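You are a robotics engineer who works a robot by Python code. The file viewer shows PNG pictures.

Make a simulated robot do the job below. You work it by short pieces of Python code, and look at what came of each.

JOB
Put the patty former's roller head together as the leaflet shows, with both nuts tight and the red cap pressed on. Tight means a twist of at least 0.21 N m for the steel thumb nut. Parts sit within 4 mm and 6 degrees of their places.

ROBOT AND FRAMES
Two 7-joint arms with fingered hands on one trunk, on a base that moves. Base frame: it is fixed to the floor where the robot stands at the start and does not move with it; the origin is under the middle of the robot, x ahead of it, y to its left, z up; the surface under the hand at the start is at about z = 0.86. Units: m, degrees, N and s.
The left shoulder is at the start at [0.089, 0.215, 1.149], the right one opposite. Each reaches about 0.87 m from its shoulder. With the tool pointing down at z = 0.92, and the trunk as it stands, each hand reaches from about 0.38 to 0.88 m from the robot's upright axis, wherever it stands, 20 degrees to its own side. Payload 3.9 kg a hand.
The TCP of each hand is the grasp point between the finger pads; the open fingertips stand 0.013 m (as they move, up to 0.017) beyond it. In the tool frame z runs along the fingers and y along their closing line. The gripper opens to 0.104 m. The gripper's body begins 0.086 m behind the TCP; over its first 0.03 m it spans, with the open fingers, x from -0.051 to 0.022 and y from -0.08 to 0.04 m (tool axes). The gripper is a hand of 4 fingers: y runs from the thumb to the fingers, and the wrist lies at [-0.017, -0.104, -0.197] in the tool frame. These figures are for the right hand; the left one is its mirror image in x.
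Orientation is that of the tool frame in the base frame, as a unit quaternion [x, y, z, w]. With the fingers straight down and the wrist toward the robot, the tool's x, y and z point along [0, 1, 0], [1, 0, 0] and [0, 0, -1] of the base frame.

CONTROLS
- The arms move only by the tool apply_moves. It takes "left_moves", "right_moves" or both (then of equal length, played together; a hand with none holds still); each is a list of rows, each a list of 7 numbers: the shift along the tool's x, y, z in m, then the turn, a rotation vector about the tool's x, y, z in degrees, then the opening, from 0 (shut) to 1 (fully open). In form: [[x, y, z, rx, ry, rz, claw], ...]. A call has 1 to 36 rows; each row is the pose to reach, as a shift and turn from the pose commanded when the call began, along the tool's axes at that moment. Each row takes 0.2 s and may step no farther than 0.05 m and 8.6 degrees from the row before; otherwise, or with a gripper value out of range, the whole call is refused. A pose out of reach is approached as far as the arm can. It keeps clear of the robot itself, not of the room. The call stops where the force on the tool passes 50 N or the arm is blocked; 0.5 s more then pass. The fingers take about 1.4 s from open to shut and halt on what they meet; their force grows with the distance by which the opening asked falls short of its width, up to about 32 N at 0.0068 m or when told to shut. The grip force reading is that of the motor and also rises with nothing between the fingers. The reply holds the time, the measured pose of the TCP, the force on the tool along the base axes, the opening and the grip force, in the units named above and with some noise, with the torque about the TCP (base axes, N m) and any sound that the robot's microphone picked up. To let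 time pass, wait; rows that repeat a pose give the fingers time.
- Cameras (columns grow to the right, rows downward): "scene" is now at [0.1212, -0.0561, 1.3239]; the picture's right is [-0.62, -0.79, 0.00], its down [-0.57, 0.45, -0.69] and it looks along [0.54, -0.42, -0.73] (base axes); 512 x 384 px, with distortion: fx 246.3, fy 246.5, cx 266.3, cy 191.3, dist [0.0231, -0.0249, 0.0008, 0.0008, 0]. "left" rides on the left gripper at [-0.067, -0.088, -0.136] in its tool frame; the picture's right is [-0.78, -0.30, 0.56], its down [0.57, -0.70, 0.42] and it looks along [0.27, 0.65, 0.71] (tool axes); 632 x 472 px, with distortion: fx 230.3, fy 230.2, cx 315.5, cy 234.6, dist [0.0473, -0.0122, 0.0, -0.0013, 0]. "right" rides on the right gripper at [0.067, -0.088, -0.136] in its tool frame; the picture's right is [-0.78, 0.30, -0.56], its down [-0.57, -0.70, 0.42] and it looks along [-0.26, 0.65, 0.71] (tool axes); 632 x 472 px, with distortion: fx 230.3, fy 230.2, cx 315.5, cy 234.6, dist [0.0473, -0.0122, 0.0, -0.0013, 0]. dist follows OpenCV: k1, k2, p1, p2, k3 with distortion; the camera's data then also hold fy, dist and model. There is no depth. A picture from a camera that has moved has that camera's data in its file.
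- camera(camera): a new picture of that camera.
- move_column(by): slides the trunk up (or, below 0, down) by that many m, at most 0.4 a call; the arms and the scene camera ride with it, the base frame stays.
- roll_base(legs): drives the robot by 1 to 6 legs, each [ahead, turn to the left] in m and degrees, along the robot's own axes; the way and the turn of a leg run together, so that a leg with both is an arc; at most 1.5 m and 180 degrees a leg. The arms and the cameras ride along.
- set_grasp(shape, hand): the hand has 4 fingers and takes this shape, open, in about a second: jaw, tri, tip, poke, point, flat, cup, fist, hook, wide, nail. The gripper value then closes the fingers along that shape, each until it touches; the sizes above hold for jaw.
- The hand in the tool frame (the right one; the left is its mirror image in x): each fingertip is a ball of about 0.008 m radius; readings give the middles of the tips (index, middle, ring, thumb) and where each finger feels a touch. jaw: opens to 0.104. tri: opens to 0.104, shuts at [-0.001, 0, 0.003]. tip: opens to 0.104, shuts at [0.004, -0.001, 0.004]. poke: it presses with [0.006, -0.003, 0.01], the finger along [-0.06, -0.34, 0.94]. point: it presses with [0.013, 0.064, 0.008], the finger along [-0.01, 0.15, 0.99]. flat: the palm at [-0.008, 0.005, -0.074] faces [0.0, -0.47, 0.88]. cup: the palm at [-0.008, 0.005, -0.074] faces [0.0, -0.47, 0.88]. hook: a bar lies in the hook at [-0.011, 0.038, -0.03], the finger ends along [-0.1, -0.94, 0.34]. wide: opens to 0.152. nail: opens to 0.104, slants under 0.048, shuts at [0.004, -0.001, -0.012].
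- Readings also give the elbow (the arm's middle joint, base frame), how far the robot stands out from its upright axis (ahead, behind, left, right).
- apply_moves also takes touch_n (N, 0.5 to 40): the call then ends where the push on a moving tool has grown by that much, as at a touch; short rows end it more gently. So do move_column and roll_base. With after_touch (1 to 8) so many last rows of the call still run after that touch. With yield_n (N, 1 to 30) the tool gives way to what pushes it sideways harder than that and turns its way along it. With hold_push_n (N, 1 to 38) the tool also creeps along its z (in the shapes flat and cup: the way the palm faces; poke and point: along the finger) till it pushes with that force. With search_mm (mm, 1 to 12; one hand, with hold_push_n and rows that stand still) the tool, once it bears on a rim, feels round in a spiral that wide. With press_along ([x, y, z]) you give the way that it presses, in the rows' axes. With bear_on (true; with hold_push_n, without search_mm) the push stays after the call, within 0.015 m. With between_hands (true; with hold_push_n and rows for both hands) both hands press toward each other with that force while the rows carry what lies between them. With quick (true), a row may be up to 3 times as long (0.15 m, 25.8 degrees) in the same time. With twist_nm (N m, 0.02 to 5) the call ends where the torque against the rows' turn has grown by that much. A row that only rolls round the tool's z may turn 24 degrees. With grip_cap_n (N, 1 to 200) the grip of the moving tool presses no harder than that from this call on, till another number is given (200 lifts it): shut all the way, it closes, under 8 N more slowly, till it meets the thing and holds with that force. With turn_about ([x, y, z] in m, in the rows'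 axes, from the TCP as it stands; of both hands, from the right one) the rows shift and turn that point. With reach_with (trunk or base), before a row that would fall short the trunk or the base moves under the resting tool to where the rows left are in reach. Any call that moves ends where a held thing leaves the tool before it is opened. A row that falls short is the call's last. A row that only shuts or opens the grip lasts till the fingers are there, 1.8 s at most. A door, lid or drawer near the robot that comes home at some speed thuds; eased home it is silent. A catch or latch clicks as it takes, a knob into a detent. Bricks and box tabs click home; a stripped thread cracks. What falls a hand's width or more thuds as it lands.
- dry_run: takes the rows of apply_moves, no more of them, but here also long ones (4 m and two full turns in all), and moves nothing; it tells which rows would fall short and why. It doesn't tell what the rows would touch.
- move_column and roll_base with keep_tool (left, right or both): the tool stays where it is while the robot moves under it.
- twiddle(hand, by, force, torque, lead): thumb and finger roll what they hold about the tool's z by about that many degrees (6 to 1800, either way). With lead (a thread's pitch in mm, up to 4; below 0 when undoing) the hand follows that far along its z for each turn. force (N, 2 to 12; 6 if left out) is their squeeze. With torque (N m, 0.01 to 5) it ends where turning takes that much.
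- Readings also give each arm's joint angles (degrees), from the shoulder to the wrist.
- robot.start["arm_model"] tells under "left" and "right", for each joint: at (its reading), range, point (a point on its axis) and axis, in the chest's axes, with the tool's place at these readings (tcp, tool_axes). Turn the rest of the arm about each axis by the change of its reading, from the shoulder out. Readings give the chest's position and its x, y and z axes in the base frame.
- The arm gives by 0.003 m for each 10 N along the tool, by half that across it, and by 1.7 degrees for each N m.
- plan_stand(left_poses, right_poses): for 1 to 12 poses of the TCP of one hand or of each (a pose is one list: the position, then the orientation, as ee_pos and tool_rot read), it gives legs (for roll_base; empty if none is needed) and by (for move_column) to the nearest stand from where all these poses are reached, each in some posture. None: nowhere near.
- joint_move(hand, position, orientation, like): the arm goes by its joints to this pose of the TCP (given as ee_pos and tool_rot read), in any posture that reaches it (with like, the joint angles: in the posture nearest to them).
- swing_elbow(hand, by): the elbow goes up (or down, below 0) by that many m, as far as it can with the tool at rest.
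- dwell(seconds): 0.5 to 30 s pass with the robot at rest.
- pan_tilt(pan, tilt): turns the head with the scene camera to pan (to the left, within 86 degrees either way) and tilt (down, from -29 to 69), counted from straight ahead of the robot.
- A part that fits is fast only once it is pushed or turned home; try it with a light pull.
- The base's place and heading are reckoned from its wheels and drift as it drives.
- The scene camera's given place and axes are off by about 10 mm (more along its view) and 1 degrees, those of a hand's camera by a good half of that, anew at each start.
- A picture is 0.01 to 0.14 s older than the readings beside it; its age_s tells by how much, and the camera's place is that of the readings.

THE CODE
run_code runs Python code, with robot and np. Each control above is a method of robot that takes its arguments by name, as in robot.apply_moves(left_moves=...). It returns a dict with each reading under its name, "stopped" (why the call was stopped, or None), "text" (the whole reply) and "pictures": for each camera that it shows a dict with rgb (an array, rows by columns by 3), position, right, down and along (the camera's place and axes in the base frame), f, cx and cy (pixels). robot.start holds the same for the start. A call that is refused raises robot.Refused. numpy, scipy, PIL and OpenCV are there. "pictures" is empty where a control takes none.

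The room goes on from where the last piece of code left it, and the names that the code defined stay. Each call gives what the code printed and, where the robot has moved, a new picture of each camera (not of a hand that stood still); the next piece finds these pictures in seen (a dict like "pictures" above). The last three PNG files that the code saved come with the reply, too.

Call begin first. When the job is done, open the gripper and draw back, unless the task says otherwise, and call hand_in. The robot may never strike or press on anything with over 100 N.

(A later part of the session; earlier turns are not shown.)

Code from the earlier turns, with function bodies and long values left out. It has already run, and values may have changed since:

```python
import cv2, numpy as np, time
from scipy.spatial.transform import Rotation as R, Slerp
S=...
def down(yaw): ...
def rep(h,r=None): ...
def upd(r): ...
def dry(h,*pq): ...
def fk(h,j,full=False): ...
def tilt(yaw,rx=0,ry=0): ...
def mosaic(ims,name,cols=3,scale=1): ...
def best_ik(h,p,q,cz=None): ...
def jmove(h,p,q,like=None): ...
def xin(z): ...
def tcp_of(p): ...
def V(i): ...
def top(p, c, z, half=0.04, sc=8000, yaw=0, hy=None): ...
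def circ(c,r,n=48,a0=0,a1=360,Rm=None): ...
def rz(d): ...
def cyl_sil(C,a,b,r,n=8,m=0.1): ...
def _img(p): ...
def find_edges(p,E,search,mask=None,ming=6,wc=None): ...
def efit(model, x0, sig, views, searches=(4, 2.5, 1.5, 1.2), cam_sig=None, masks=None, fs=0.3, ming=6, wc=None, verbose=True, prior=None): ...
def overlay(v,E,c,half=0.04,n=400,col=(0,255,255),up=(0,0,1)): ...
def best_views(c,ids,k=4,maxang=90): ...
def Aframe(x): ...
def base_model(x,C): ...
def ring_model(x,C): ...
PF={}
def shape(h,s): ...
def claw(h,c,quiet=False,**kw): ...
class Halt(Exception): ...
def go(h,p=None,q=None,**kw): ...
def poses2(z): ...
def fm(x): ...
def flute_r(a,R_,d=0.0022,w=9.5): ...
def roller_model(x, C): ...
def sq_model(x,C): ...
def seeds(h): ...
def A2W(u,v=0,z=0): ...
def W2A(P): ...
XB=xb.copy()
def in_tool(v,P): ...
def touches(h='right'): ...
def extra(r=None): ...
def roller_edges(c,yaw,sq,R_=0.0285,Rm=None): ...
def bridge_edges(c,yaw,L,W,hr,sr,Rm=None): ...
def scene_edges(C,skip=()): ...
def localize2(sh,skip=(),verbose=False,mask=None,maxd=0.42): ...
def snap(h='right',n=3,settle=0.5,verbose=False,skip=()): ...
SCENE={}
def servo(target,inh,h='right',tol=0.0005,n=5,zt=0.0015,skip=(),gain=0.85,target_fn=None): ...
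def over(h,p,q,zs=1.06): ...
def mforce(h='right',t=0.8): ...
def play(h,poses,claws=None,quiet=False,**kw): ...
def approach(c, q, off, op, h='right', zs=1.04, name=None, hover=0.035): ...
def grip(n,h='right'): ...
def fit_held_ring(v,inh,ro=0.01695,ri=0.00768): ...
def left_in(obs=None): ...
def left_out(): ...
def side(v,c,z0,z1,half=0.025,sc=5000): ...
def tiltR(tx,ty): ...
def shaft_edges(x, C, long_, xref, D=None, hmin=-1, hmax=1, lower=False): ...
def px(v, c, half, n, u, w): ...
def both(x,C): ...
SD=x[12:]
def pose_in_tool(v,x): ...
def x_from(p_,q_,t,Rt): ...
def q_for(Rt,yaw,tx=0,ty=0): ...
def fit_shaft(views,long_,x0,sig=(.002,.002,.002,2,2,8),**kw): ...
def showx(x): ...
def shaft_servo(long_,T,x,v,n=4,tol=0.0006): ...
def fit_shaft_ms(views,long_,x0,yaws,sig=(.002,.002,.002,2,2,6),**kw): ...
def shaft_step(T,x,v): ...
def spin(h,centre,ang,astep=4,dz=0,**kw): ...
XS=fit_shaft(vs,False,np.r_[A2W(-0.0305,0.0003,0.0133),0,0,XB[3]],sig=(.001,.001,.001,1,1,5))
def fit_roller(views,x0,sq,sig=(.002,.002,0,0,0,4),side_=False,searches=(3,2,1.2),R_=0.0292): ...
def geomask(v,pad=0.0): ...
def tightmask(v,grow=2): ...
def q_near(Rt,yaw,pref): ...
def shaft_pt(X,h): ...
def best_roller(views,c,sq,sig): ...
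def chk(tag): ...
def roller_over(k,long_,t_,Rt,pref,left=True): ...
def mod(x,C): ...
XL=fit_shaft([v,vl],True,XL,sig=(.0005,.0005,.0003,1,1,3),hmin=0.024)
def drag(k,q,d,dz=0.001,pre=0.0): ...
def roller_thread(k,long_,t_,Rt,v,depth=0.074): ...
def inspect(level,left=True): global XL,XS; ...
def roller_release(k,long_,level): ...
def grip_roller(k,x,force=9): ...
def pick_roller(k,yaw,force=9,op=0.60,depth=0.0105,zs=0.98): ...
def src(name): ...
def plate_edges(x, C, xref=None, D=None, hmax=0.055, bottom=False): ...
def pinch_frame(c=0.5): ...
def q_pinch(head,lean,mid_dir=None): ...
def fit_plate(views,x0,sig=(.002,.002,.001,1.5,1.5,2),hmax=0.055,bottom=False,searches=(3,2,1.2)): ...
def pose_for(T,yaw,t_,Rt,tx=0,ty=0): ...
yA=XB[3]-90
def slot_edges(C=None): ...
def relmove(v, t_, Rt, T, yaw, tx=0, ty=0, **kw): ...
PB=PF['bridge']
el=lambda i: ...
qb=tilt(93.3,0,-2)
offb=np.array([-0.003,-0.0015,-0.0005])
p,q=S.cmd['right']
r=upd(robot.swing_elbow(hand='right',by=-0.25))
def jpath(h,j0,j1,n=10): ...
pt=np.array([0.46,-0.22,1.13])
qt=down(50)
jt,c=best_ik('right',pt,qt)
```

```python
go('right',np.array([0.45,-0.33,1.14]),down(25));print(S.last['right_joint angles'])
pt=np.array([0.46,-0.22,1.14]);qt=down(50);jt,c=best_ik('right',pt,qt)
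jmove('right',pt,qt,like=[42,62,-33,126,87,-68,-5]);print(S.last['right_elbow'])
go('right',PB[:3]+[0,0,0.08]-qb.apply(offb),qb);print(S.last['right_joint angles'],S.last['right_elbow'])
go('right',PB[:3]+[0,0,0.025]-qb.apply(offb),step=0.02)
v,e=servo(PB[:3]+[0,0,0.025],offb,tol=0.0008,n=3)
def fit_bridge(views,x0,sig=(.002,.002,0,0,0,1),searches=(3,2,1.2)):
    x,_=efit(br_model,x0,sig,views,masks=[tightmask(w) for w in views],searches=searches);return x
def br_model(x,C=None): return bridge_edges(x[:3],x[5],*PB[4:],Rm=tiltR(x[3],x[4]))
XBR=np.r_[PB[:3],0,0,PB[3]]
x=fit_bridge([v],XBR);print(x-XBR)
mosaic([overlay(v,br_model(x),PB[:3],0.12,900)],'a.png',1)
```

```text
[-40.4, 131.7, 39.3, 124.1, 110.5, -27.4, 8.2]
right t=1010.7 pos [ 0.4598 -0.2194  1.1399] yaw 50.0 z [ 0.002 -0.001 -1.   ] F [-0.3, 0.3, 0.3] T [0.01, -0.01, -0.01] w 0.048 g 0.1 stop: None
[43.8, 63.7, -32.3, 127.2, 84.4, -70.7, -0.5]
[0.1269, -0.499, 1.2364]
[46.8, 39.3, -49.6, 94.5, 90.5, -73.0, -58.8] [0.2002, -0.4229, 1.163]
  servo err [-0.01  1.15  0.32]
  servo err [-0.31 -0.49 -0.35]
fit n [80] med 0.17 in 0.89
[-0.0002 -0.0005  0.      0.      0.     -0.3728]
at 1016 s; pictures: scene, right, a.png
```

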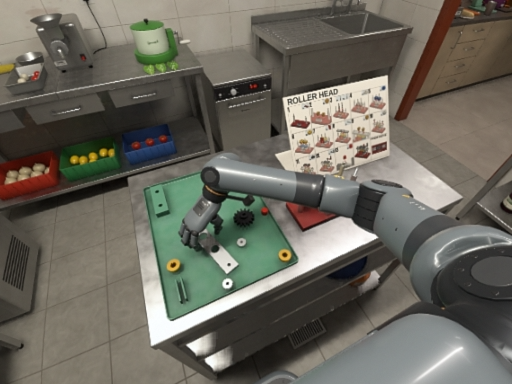

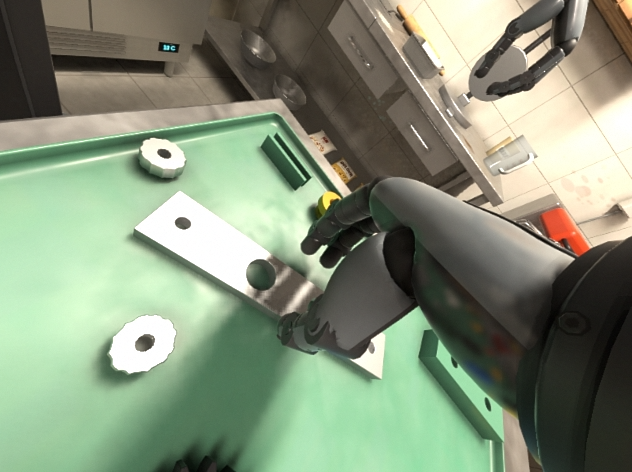

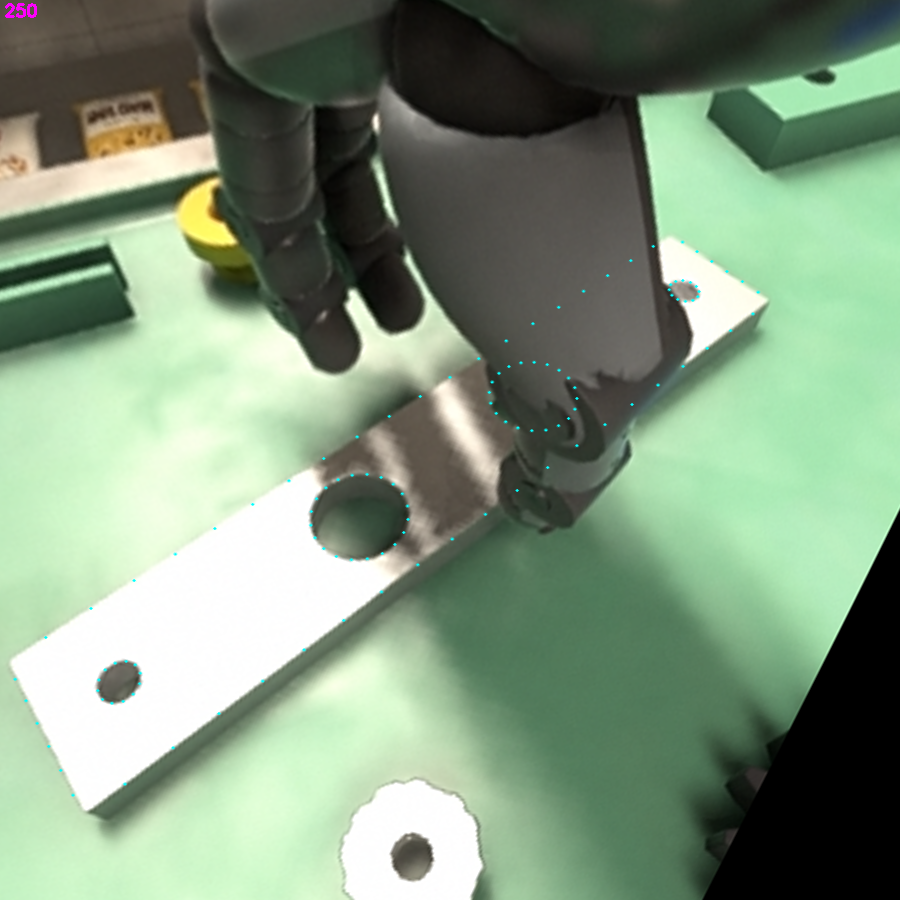

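```python
XBR=x.copy();qb=tilt(XBR[5]+90,0,1)
r=go('right',S.cmd['right'][0]+e+[0,0,-0.02],qb,step=0.005,touch_n=3);rep('right')
v,e=servo(XBR[:3]+[0,0,0.005],offb,tol=0.0006,n=3,zt=0.002)
r=go('right',S.cmd['right'][0]+[0,0,-0.010],step=0.0015,touch_n=2.5,ease=False);rep('right')
v=snap();p_,q_=tcp_of(v);print(S.last['right_mean force'],S.last.get('right_touch'));print(p_+q_.apply(S.last['right_fingertips']))
x=fit_bridge([v],XBR);print(x-XBR,in_tool(v,x[:3]))
mosaic([overlay(v,br_model(x),PB[:3],0.07,800)],'a.png',1)
```

```text
right t=1017.8 pos [ 0.5023 -0.1675  0.8788] yaw 93.1 z [-0.02  -0.001 -1.   ] F [-0.2, -0.1, 0.6] T [0.05, -0.01, 0.02] w 0.048 g 0.0 stop: None
  servo err [ 0.81 -0.93  0.26]
  servo err [ 0.01 -0.43  0.78]
right t=1020.6 pos [ 0.5018 -0.1677  0.8771] yaw 93.1 z [-0.02  -0.001 -1.   ] F [-0.7, 0.2, -0.3] T [0.03, 0.01, -0.03] w 0.0483 g 0.1 stop: stopped in row 4 (right hand): the force on the tool changed by as much as was asked; the commanded pose now lies on the row's line, as far along as the tool got
[-0.06, 0.02, 0.74] [None, [-0.0163, 0.0305, 0.0114], None, None]
[[ 0.4895 -0.1368  0.8735]
 [ 0.5096 -0.136   0.8708]
 [ 0.5312 -0.1345  0.8746]
 [ 0.5027 -0.2023  0.8729]]
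fit n [79] med 0.17 in 0.90
[-0.0003  0.0003  0.      0.      0.      0.2027] [-0.003  -0.0013  0.0009]
at 1021 s; pictures: scene, right, a.png
```

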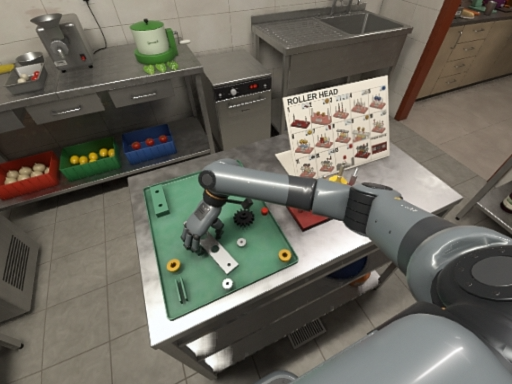

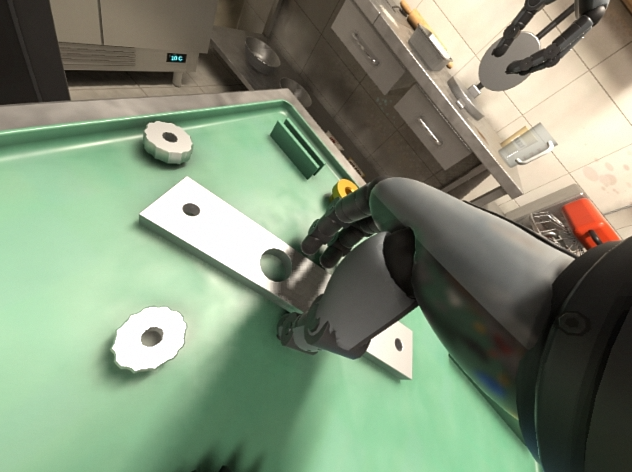

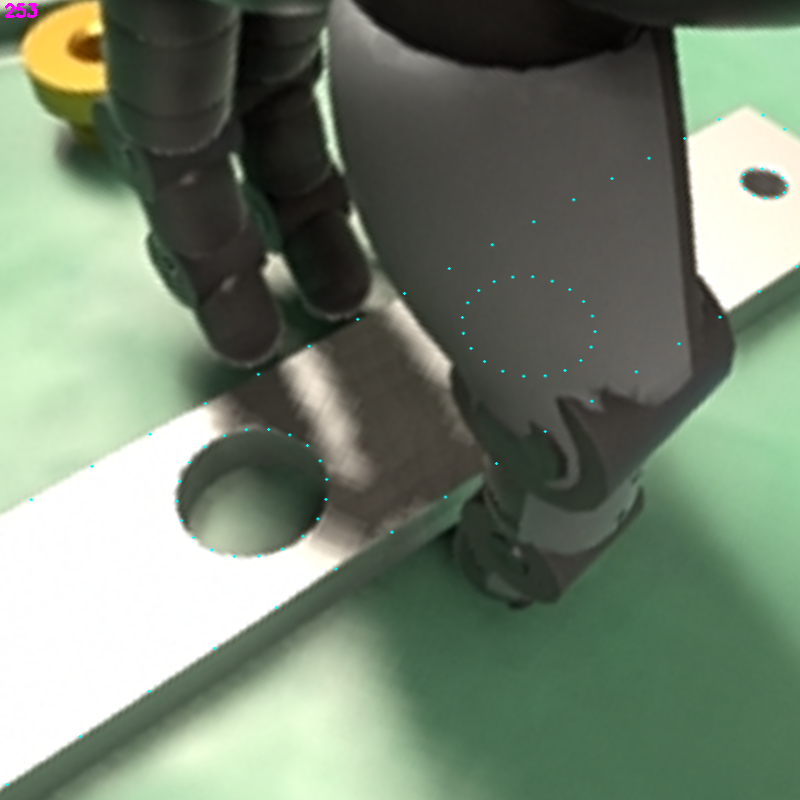

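```python
def tipsw(v,n=4):
    p_,q_=tcp_of(v);T=np.mean([upd(robot.dwell(seconds=0.5))['right_fingertips'] for _ in range(n)],0);return p_+q_.apply(T),T
r=go('right',S.cmd['right'][0]+[0,0,-0.003],step=0.001,ease=False)
v=snap();print(S.last['right_mean force'],S.last.get('right_touch'));W,T=tipsw(v,2);print(W,T)
```

```text
[1.15, 0.07, 3.5] [[0.0141, 0.0339, 0.0127], [-0.0156, 0.0314, 0.0127], None, [0.0036, -0.0378, 0.0136]]
[[ 0.4895 -0.1375  0.8724]
 [ 0.5098 -0.1369  0.8703]
 [ 0.5315 -0.1356  0.8741]
 [ 0.5027 -0.2026  0.8728]] [[ 0.01    0.032   0.0036]
 [-0.0104  0.0316  0.0052]
 [-0.032   0.0319  0.001 ]
 [-0.0002 -0.0336  0.0029]]
at 1023 s; pictures: scene
```

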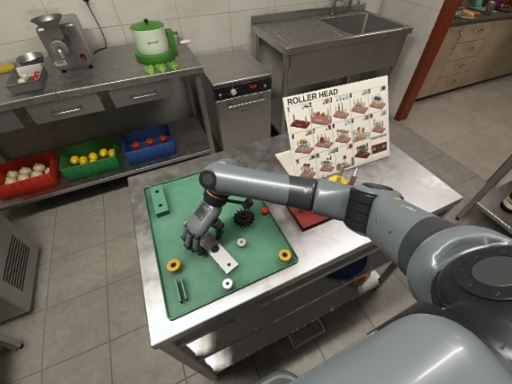

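```python
grip(16)
v=snap(settle=0);x=fit_bridge([v],XBR,sig=(.002,.002,0.0003,1,0.3,1));print(x-XBR);t_,Rt=pose_in_tool(v,x);print(t_*1000)
r=go('right',S.cmd['right'][0]+[0,0,0.008],step=0.002);rep('right')
for k in range(3):
    v=snap(settle=0.5 if k==0 else 5);x0=x_from(*tcp_of(v),t_,Rt);x=fit_bridge([v],x0,sig=(.001,.001,0.002,2,2,1));print((x-x0)*[1e3,1e3,1e3,1,1,1],S.last['right_mean force'],S.last['right_gripper_width'],S.last.get('right_touch'))
mosaic([overlay(v,br_model(x),PB[:3],0.12,900)],'a.png',1)
```

```text
grip w 0.0347 g 16.1 F [-0.47, 0.55, 4.36] touch [[0.0102, 0.0177, 0.005], [-0.0125, 0.0184, 0.0058], [-0.0308, 0.0175, 0.0003], [-0.0006, -0.024, 0.0041]] tips [[0.0092, 0.0233, 0.0039], [-0.0113, 0.0231, 0.0042], [-0.032, 0.0223, -0.0004], [-0.0005, -0.0291, 0.0028]]
fit n [79] med 0.18 in 0.92
[ 0.0001 -0.0014  0.0001  0.5367 -0.3602 -0.5038]
[-3.7797 -2.53    1.0764]
right t=1025.9 pos [ 0.5013 -0.1681  0.8812] yaw 93.1 z [-0.02  -0.001 -1.   ] F [0.1, -0.4, -3.5] T [0.02, 0.01, 0.02] w 0.0335 g 16.2 stop: None
fit n [79] med 0.18 in 0.92
[ 0.0461  0.3193 -0.0856 -0.3578 -0.618  -0.0942] [0.25, 0.28, -2.61] 0.0335 [[0.0095, 0.0183, 0.0038], [-0.011, 0.0164, 0.0035], [-0.0308, 0.0171, -0.0002], [0.0003, -0.0216, 0.0024]]
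fit n [79] med 0.18 in 0.92
[ 0.0279  0.3152 -0.0925 -0.3762 -0.6285 -0.1022] [-0.05, -0.02, -2.56] 0.0335 [[0.0092, 0.0176, 0.0032], [-0.011, 0.0164, 0.0036], [-0.0303, 0.0174, -0.0002], [-0.0001, -0.0219, 0.0036]]
fit n [79] med 0.17 in 0.90
[ 0.0267  0.3505 -0.1023 -0.1737 -0.6898 -0.1701] [-0.09, 0.04, -2.61] 0.0337 [[0.0082, 0.018, 0.0036], [-0.0108, 0.0176, 0.0035], [-0.0314, 0.017, 0.0001], [0.0003, -0.0225, 0.0028]]
at 1036 s; pictures: scene, right, a.png
```

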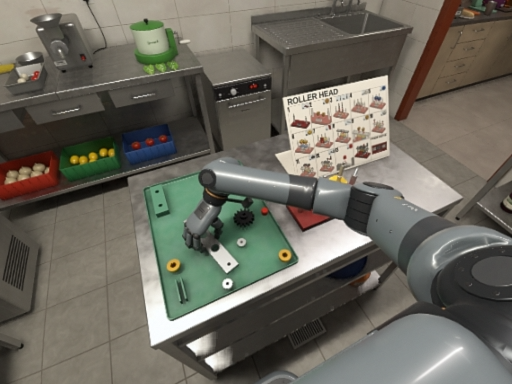

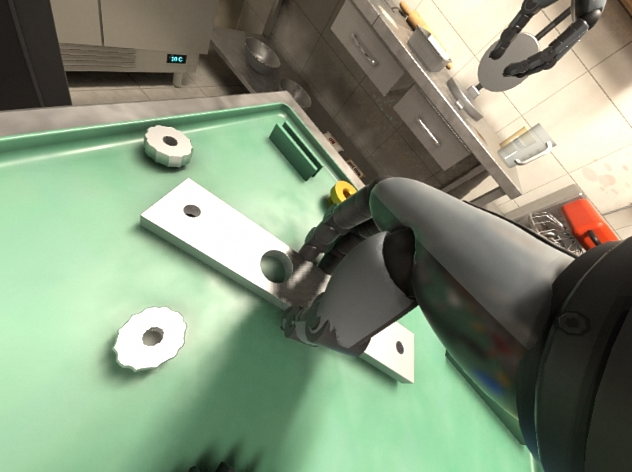

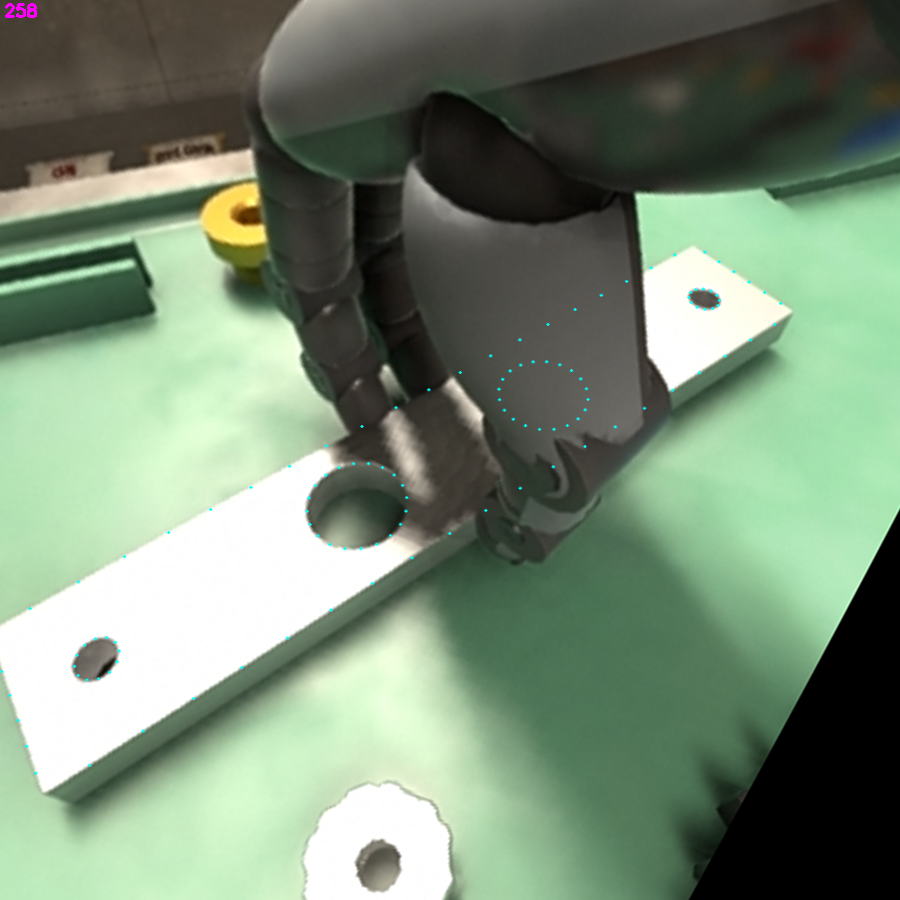

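```python
t_,Rt=pose_in_tool(v,x)
p0,q0=S.cmd['right']
go('right',p0+[0,0,0.004],step=0.004)
p0,q0=S.cmd['right']
zr=lambda a:R.from_euler('z',a,degrees=True)
play('right',[(p0+[0.0,0.012,0],q0),(p0,q0),(p0+[0.02,0,0],q0),(p0,q0),(p0+[0,0,0.012],q0),(p0,q0),(p0,zr(4)*q0),(p0,zr(-2)*q0),(p0,q0)]);print(extra()[1:])
v=snap();x0=x_from(*tcp_of(v),t_,Rt);x=fit_bridge([v],x0,sig=(.001,.001,0.002,2,2,1));print((x-x0)*[1e3,1e3,1e3,1,1,1],S.last['right_mean force'],S.last['right_gripper_width'],S.last.get('right_touch'));print(x)
```

```text
right t=1039.4 pos [ 0.5033 -0.1676  0.8859] yaw 92.7 z [-0.018  0.002 -1.   ] F [-0.4, 0.2, -2.2] T [0.0, 0.02, -0.02] w 0.0337 g 15.7 stop: None
[]
fit n [79] med 0.16 in 0.90
[-0.0185  0.0026 -0.0391  0.0088 -0.0218 -0.0433] [-0.11, 0.07, -3.1] 0.0337 [[0.0095, 0.0176, 0.0039], [-0.0111, 0.0167, 0.004], [-0.0309, 0.0172, 0.0005], [-0.0005, -0.023, 0.0032]]
[ 0.5058 -0.1701  0.8842  0.3053 -0.9486  1.8196]
at 1040 s; pictures: scene, right
```

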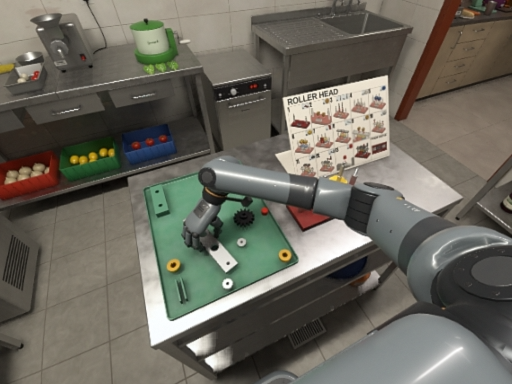

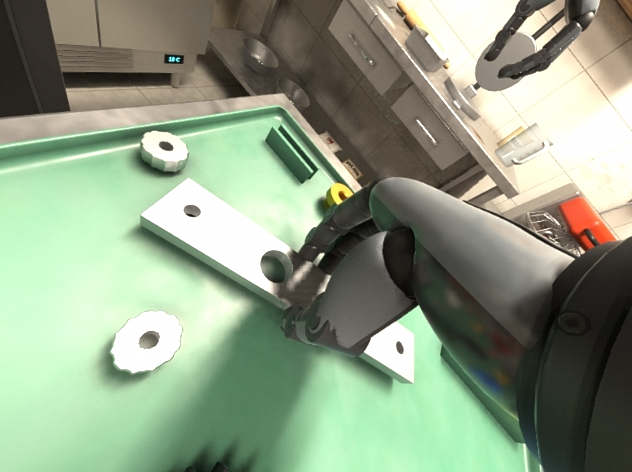

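```python
t_,Rt=pose_in_tool(v,x)
def chk(lbl,sig=(.001,.001,0.001,2,2,1)):
    v=snap(n=2,settle=0);x0=x_from(*tcp_of(v),t_,Rt);x=fit_bridge([v],x0,sig=sig);print(lbl,((x-x0)*[1e3,1e3,1e3,1,1,1]).round(2),S.last['right_gripper_width'],S.last['right_joint angles']);return v,x
go('right',*pose_for([0.505,-0.17,0.925],1.8,t_,Rt),step=0.008)
go('right',*pose_for([0.48,-0.24,0.925],-50,t_,Rt),step=0.012,astep=3)
go('right',*pose_for(A2W(-0.26,0.0,0.045),yA,t_,Rt),step=0.012,astep=3)
v,x=chk('low')
if abs(in_tool(v,x[:3])-t_).max()>0.001: raise Halt('shift')
t=dry('right',pose_for(A2W(-0.25,0,0.186),yA,t_,Rt),pose_for(A2W(0,0,0.186),yA,t_,Rt),pose_for(A2W(0,0,0.096),yA,t_,Rt));print(t[:200])
if not t.startswith('every'): raise Halt('reach')
go('right',*pose_for(A2W(-0.25,0,0.186),yA,t_,Rt),step=0.012)
go('right',*pose_for(A2W(0,0,0.186),yA,t_,Rt),step=0.014)
v,x=chk('over');print(showx(x))
mosaic([overlay(v,br_model(x),A2W(0,0,0.14),0.14,900)],'a.png',1)
```

```text
fit n [79] med 0.13 in 0.95
low [-0.09  0.31 -0.33 -0.15  0.4  -0.46] 0.0326 [9.6, 42.0, -38.5, 119.7, 10.8, -71.9, 53.5]
every row is in reach
right fingertips at the last pose, as now bent (base frame): [[0.414, -0.537, 0.975], [0.409, -0.557, 0.974], [0.404, -0.576, 0.977], [0.363, -0.534, 0.976]]
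fit n [77] med 0.15 in 0.82
over [ 0.33  0.18 -0.89 -0.46  0.87 -0.44] 0.0316 [-4.4, 56.5, 11.8, 120.2, 53.1, -75.7, 18.3]
uvz [ -0.31  -0.47 184.95] lean(u,v) -0.57 0.84 yaw -0.4
at 1058 s; pictures: scene, right, a.png
```

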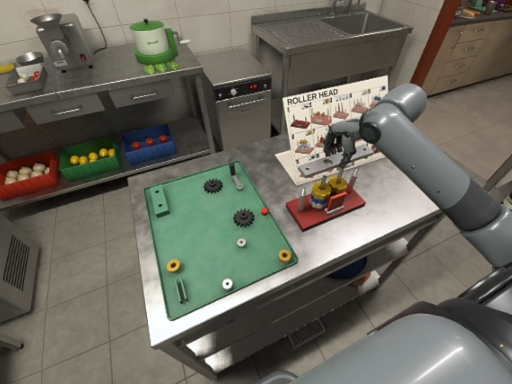

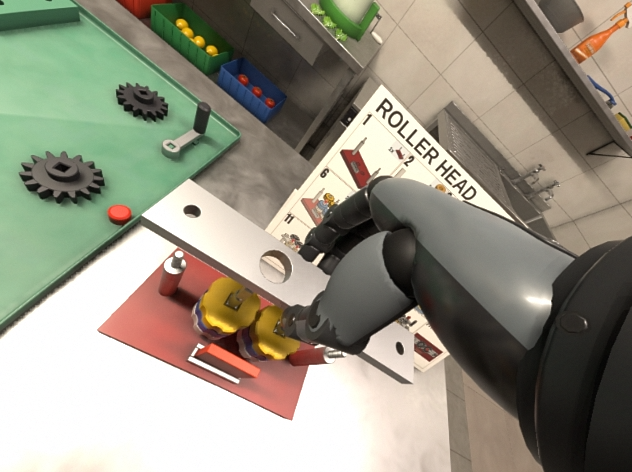

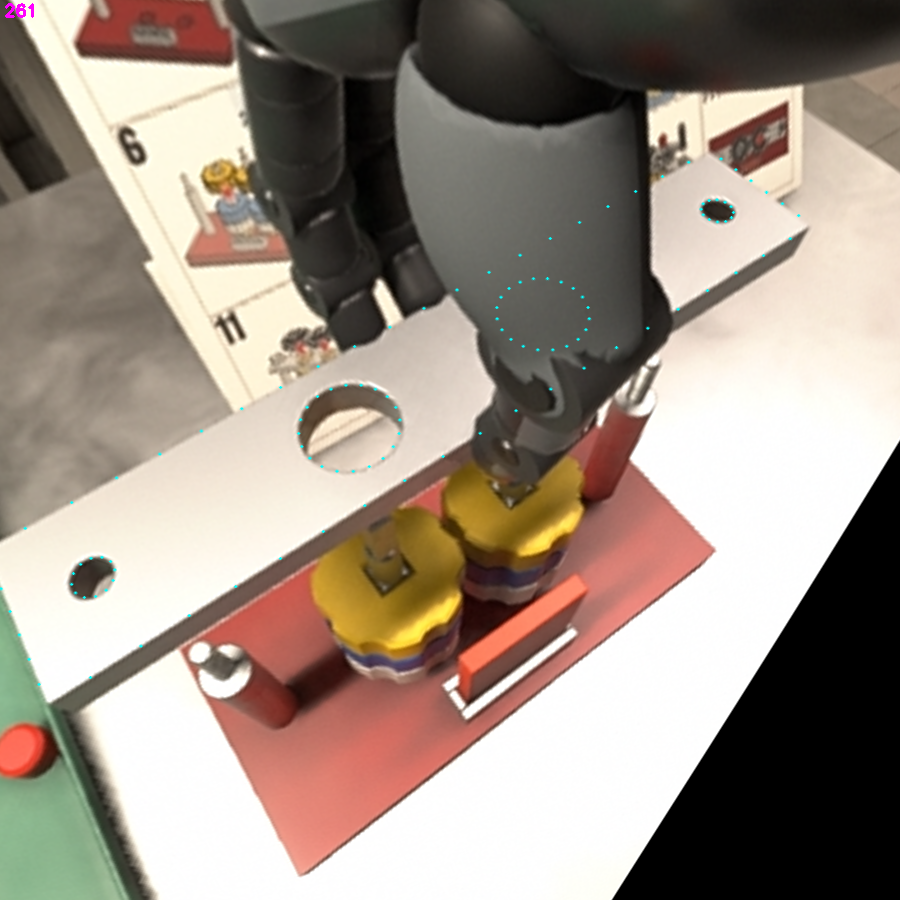

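```python
t_,Rt=pose_in_tool(v,x)
r=relmove(v,t_,Rt,A2W(0,0,0.126),yA,step=0.006,touch_n=3);rep('right')
v,x=chk('low');print(showx(x))
def stud_edges(C):
    o,Q=Aframe(XB);E=[]
    for s in(1,-1):
        E+=[cyl_sil(C,A2W(s*.095,0,.086),A2W(s*.095,0,.108),0.004,6),circ(A2W(s*.095,0,.084),0.009,20),circ(A2W(s*.095,0,.110),0.003,10)]
    return np.vstack(E)
mosaic([overlay(v,[br_model(x),stud_edges(v['position'])],A2W(s*0.095,0,0.11),0.035,600) for s in(-1,1)],'a.png',2)
for s in(-1,1): print(W2A(x[:3]+tiltR(x[3],x[4])@rz(x[5])@[s*0.095,0,-0.012])*1000)
```

```text
right t=1061.0 pos [ 0.3898 -0.5427  1.0086] yaw -13.8 z [ 0.019  0.038 -0.999] F [-0.5, 0.1, -3.0] T [0.01, 0.0, -0.02] w 0.0316 g 16.4 stop: None
fit n [78] med 0.14 in 0.87
low [ 0.03  0.03 -0.14 -0.37 -0.2  -0.12] 0.0316 [-7.2, 52.5, 7.3, 116.8, 48.4, -67.9, 15.5]
uvz [ -0.07   1.81 126.17] lean(u,v) -0.23 -0.29 yaw -0.0
[-95.0227   1.945  113.7828]
[ 94.9756   1.8026 114.5573]
at 1061 s; pictures: scene, right, a.png
```

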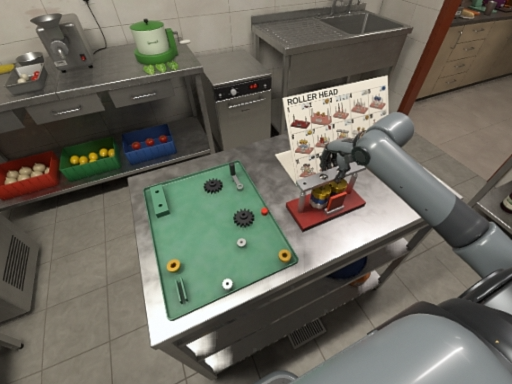

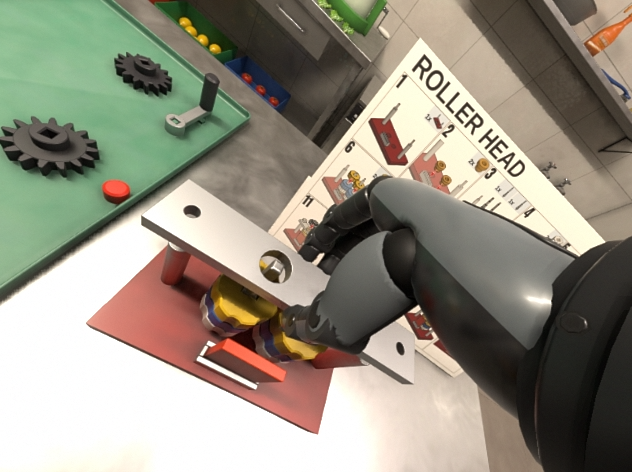

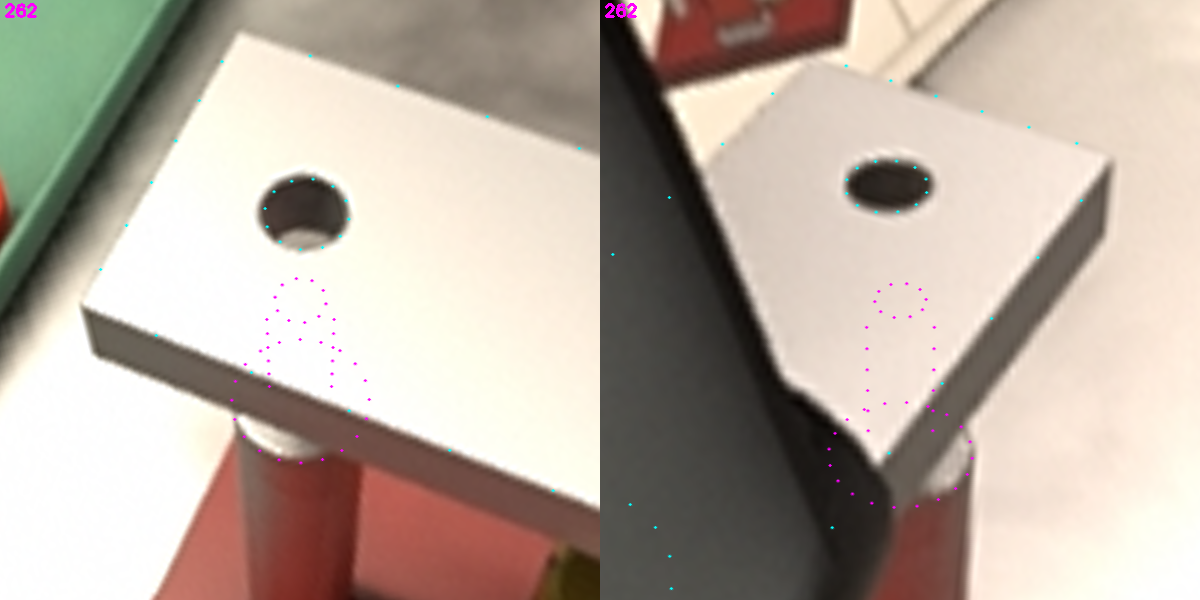

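```python
def holes(x): return [(W2A(x[:3]+tiltR(x[3],x[4])@rz(x[5])@[s*0.095,0,-0.012])*1000-[s*95,0,0]).round(2) for s in(-1,1)]
for k in range(3):
    t_,Rt=pose_in_tool(v,x);e=A2W(0,0,0.1245)-x[:3]
    r=go('right',S.cmd['right'][0]+e*0.9,step=0.002,touch_n=2);upd(robot.dwell(seconds=0.5))
    v,x=chk('low');h=holes(x);print(h)
    if max(np.linalg.norm(a[:2]) for a in h)<0.6: break
r=go('right',S.cmd['right'][0]+[0,0,-0.010],step=0.002,touch_n=2,ease=False);rep('right')
t_,Rt=pose_in_tool(V(len(S.shots)-1),x)
print(mforce('right',0.5));v,x=chk('in');print(holes(x),showx(x))
mosaic([overlay(v,[br_model(x),stud_edges(v['position'])],A2W(s*0.095,0,0.11),0.035,600) for s in(-1,1)],'a.png',2)
```

```text
fit n [78] med 0.15 in 0.83
low [-0.02 -0.01  0.02 -0.01 -0.01 -0.01] 0.0316 [-7.6, 52.3, 7.2, 116.9, 48.1, -67.6, 15.5]
[array([ -0.49,   0.67, 111.05]), array([ -0.49,   0.42, 111.85])]
fit n [78] med 0.15 in 0.79
low [-0.01 -0.    0.01  0.01  0.03 -0.  ] 0.0316 [-7.8, 52.4, 7.7, 117.1, 48.4, -67.8, 15.4]
[array([  0.76,  -0.8 , 112.81]), array([  0.76,  -1.04, 113.66])]
fit n [78] med 0.16 in 0.78
low [ 0.03 -0.   -0.03 -0.02 -0.04 -0.01] 0.0316 [-7.7, 52.3, 7.4, 117.0, 48.2, -67.7, 15.4]
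[array([  0.04,   0.06, 111.68]), array([  0.04,  -0.2 , 112.53])]
right t=1066.2 pos [ 0.3898 -0.5403  0.9979] yaw -13.8 z [ 0.018  0.039 -0.999] F [-0.1, -0.5, -2.2] T [0.0, -0.01, -0.01] w 0.0316 g 15.6 stop: None
[-0.11  0.1  -2.35]
fit n [73] med 0.16 in 0.82
in [ 0.07 -0.08 -0.16  0.07 -0.1   0.06] 0.0316 [-7.9, 51.7, 6.5, 116.3, 47.3, -66.6, 15.1]
[array([ -0.37,   0.23, 101.67]), array([ -0.37,   0.18, 102.18])] uvz [ -0.41   0.13 113.93] lean(u,v) -0.15 -0.37 yaw -0.0
at 1067 s; pictures: scene, right, a.png
```

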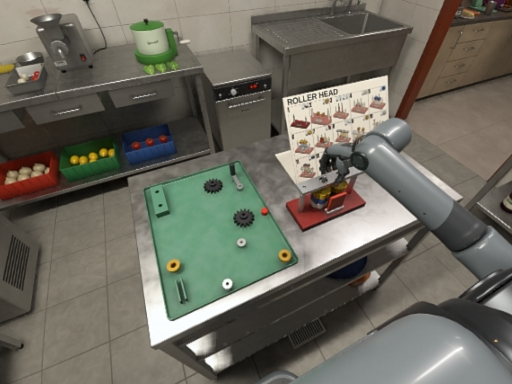

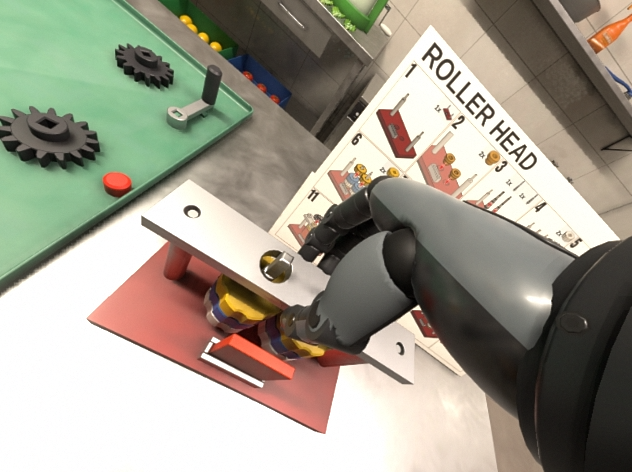

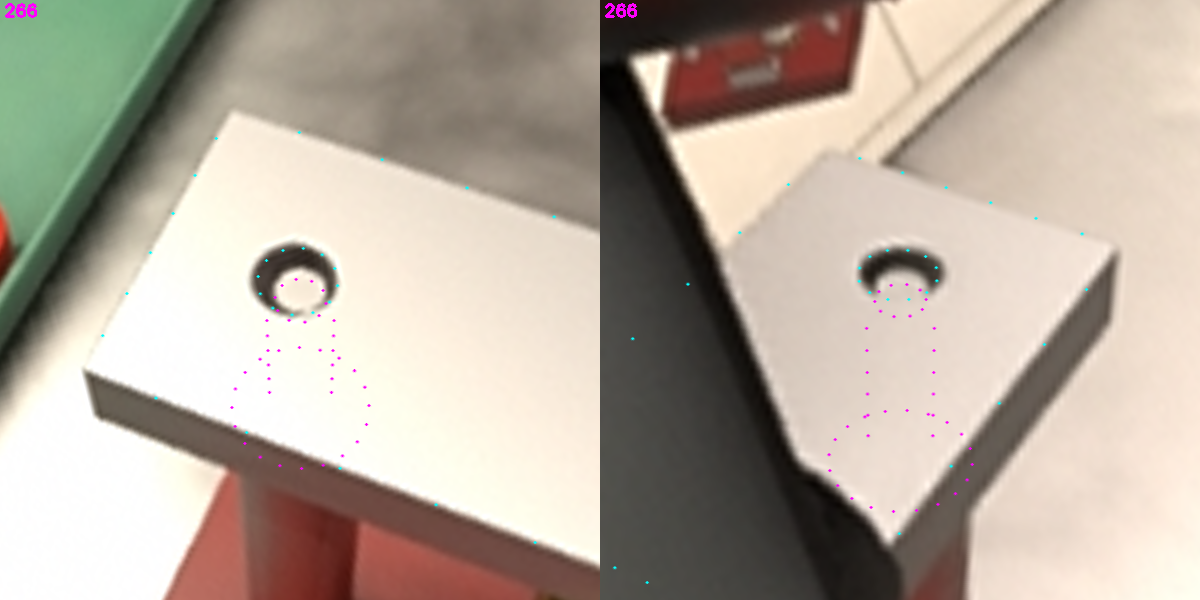

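```python
t_,Rt=pose_in_tool(v,x)
r=go('right',S.cmd['right'][0]+[0,0,-0.021],step=0.002,touch_n=3,ease=False);rep('right')
print(mforce('right',0.5));v,x=chk('in');print(holes(x),showx(x),S.last.get('right_touch'))
mosaic([overlay(v,[br_model(x),stud_edges(v['position'])],A2W(s*0.095,0,0.1),0.035,600) for s in(-1,1)],'a.png',2)
```

```text
right t=1069.6 pos [ 0.39   -0.5418  0.9797] yaw -13.8 z [ 0.016  0.041 -0.999] F [-0.6, 0.1, -2.1] T [-0.03, 0.0, 0.03] w 0.032 g 16.2 stop: stopped in row 11 (right hand): the force on the tool changed by as much as was asked; the commanded pose now lies on the row's line, as far along as the tool got
[-0.49 -0.19 -1.71]
fit n [72] med 0.17 in 0.78
in [ 0.1  -0.05 -0.19 -0.01  0.07  0.01] 0.032 [-8.3, 50.6, 5.0, 114.8, 45.9, -64.4, 14.4]
[array([ 0.1 ,  0.39, 83.2 ]), array([ 0.1 ,  0.53, 83.85])] uvz [ 0.06  0.39 95.52] lean(u,v) -0.20 -0.32 yaw 0.0 [[0.0091, 0.0187, 0.0045], [-0.0109, 0.0168, 0.0031], [-0.0306, 0.0174, 0.0003], [-0.0003, -0.0225, 0.0027]]
at 1070 s; pictures: scene, right, a.png
```

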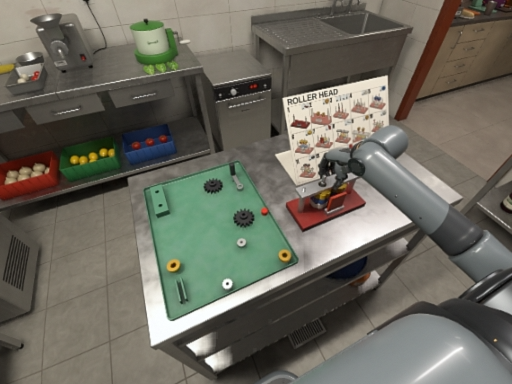

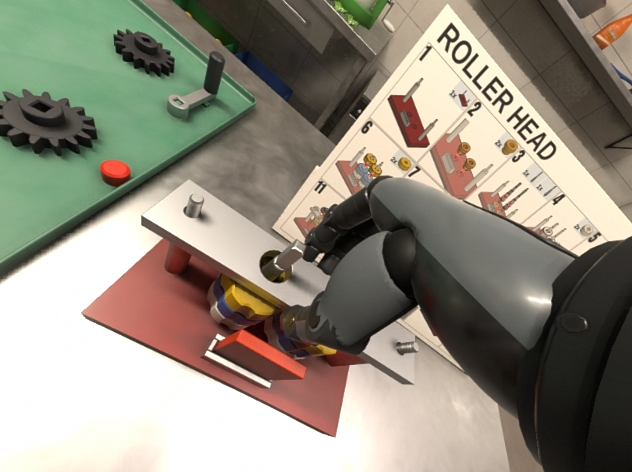

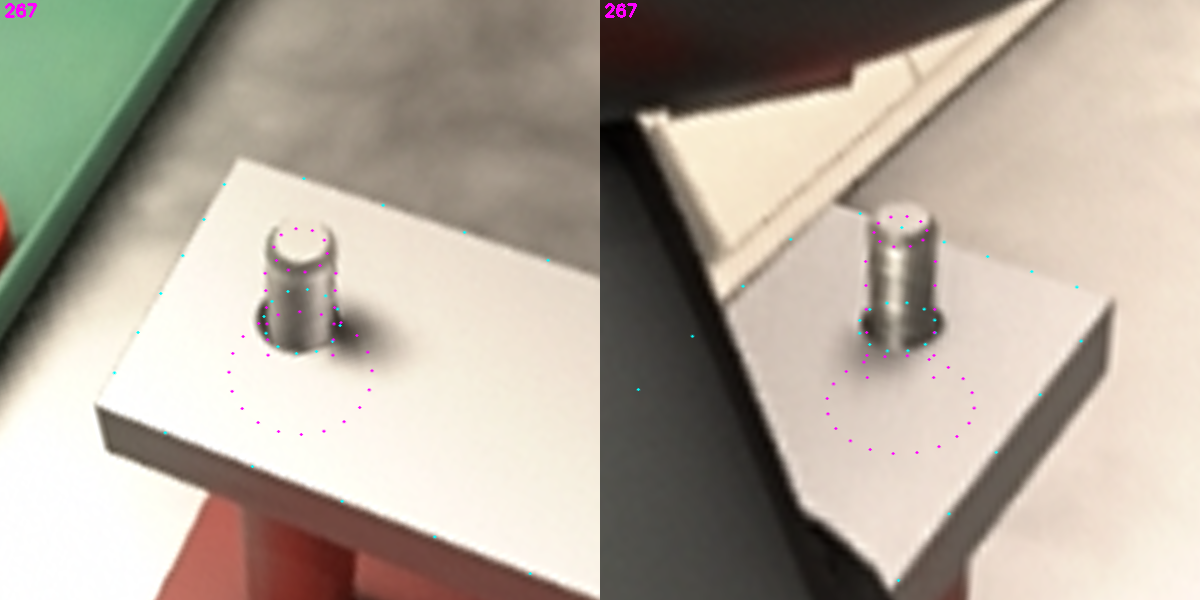

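```python
claw('right',0.0,grip_cap_n=4,quiet=True);claw('right',0.5,quiet=True);print(extra()[1:])
r=go('right',np.r_[S.cmd['right'][0][:2],1.085],step=0.012,touch_n=3)
if r['stopped']: rep('right');raise Halt('touch going up')
left_in()
vs=[snap('left')]
go('right',A2W(0.04,0.01,0.215),down(5));vs.append(snap())
go('right',A2W(0.07,-0.05,0.20),tilt(-10,-8));vs.append(snap())
XBR=fit_bridge(vs,np.r_[A2W(0,0,0.0955),0,0,yA],sig=(.001,.001,0.002,1,1,1));print(showx(XBR),holes(XBR))
XL=fit_shaft(vs,True,np.r_[XL[:3],0,0,XL[5]],sig=(.0004,.0004,0,1,1,3),hmin=0.09);XS=fit_shaft(vs,False,np.r_[XS[:3],0,0,XS[5]],sig=(.0004,.0004,0,1,1,3),hmin=0.09);print('L',showx(XL),W2A(shaft_pt(XL,SD[13])));print('S',showx(XS),W2A(shaft_pt(XS,SD[11])))
mosaic([overlay(w,[br_model(XBR),np.vstack([shaft_edges(XL,w['position'],True,XL,hmin=0.09),shaft_edges(XS,w['position'],False,XS,hmin=0.09)])],A2W(0,0,0.1),0.12,620) for w in vs],'a.png',3)
```

```text
[]
fit n [109, 102, 106] med 0.18 in 0.87
uvz [-0.11 -0.6  96.38] lean(u,v) -0.09 0.40 yaw 0.2 [array([-0.09, -0.94, 84.23]), array([-0.09, -0.43, 84.53])]
fit n [36, 35, 27] med 0.15 in 0.94
fit n [30, 24, 28] med 0.12 in 0.89
L uvz [29.29 -0.99 13.3 ] lean(u,v) 0.41 0.20 yaw 1.4 [ 0.0304 -0.0005  0.1623]
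S uvz [-29.55  -0.43  13.3 ] lean(u,v) -0.05 -0.27 yaw 2.2 [-0.0296 -0.001   0.1328]
at 1086 s; pictures: scene, right, left, a.png
```

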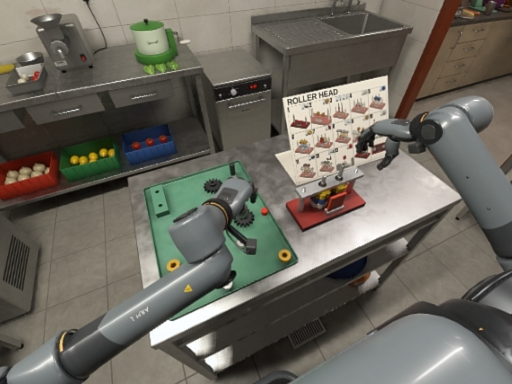

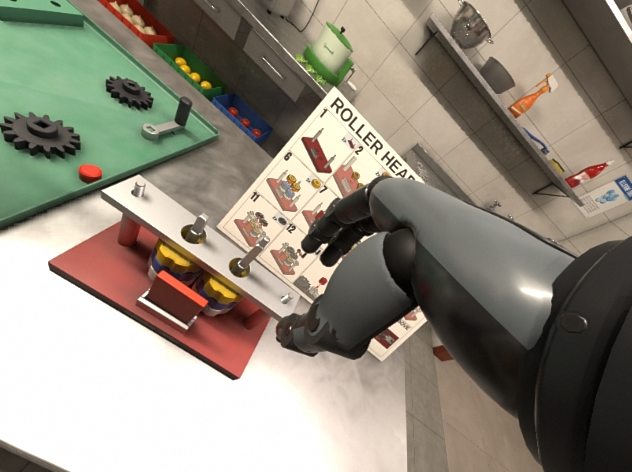

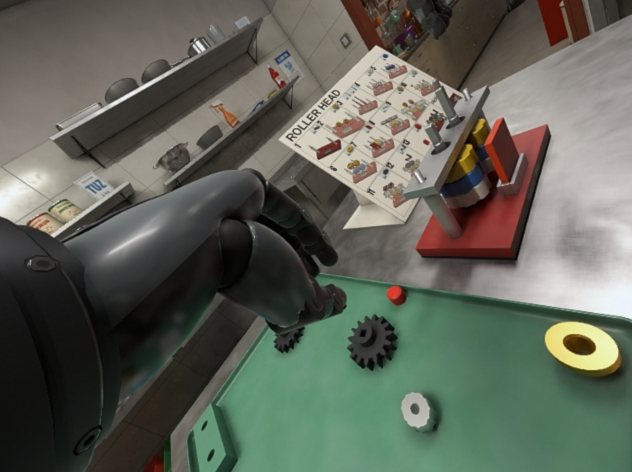

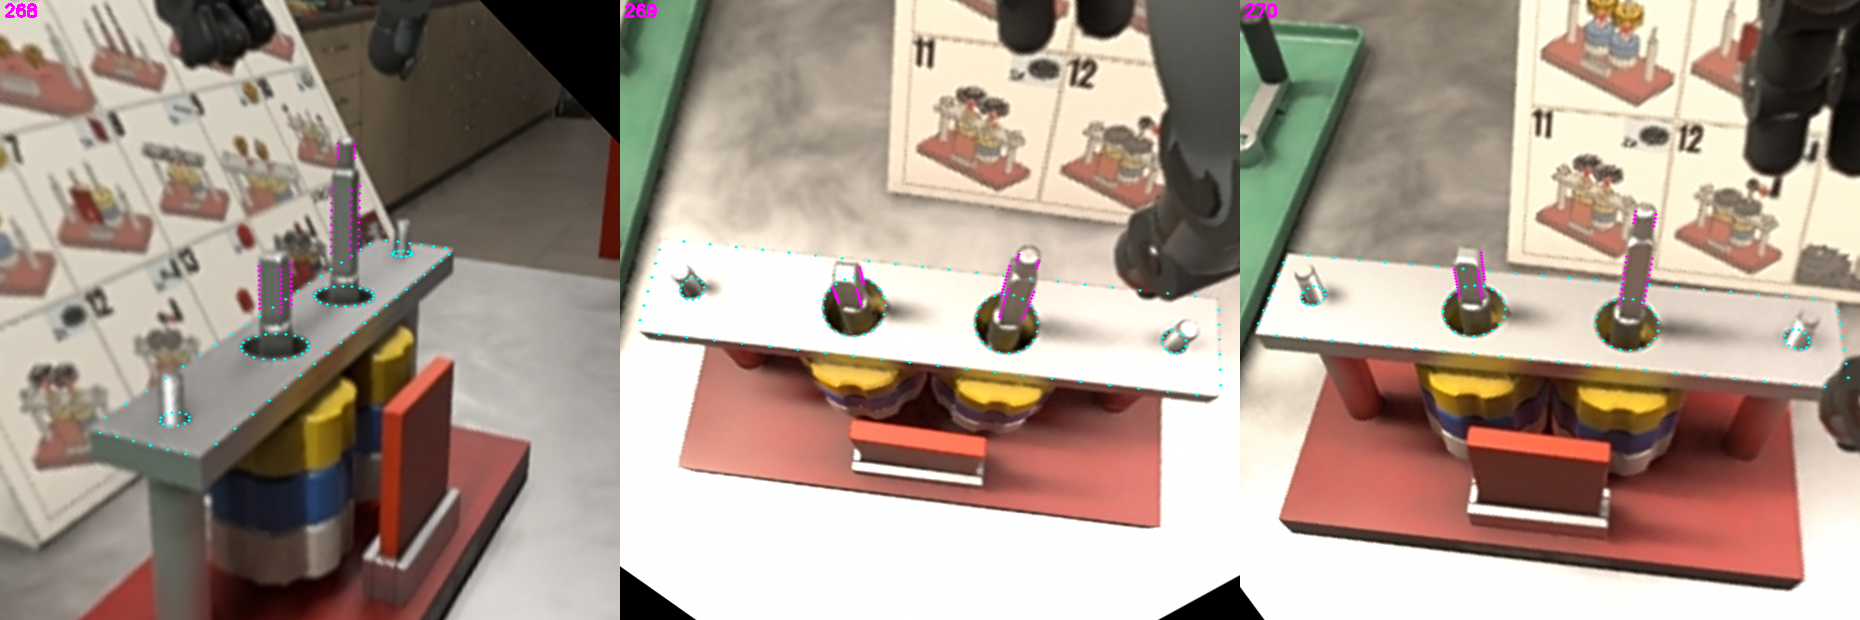

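```python
for k in('buL','buR'): SCENE.pop(k,None)
SCENE['bridgeA']=lambda C:br_model(XBR)
left_out()
R_ids=[i for i,s in enumerate(S.shots) if s['hand']!='scene']
ims=[]
for nm,c in (('bu3',PF['bu3'][:3]),('bu4',PF['bu4'][:3]),('n1',PF['n1'][:3]),('n2',PF['n2'][:3]),('cap',np.array([0.4877,-0.367,0.879])),('crank',np.array([0.645,-0.374,0.88]))):
    ids=best_views(c,[i for i in R_ids if i>(140 if nm in('bu3','n1') else 0)],1,maxang=35);print(nm,ids)
    im=top(V(ids[0]),c,0.877,half=0.06,sc=5000,yaw=0).copy()
    for rr in (0.02,0.04): cv2.circle(im,(300,300),int(rr*5000),(255,0,255),1)
    cv2.putText(im,nm+' %d'%ids[0],(5,20),0,0.7,(255,0,255),2);ims.append(im)
mosaic(ims,'a.png',3)
```

```text
bu3 [204]
bu4 [118]
n1 [253]
n2 [150]
cap [52]
crank [5]
at 1091 s; pictures: scene, left, a.png
```

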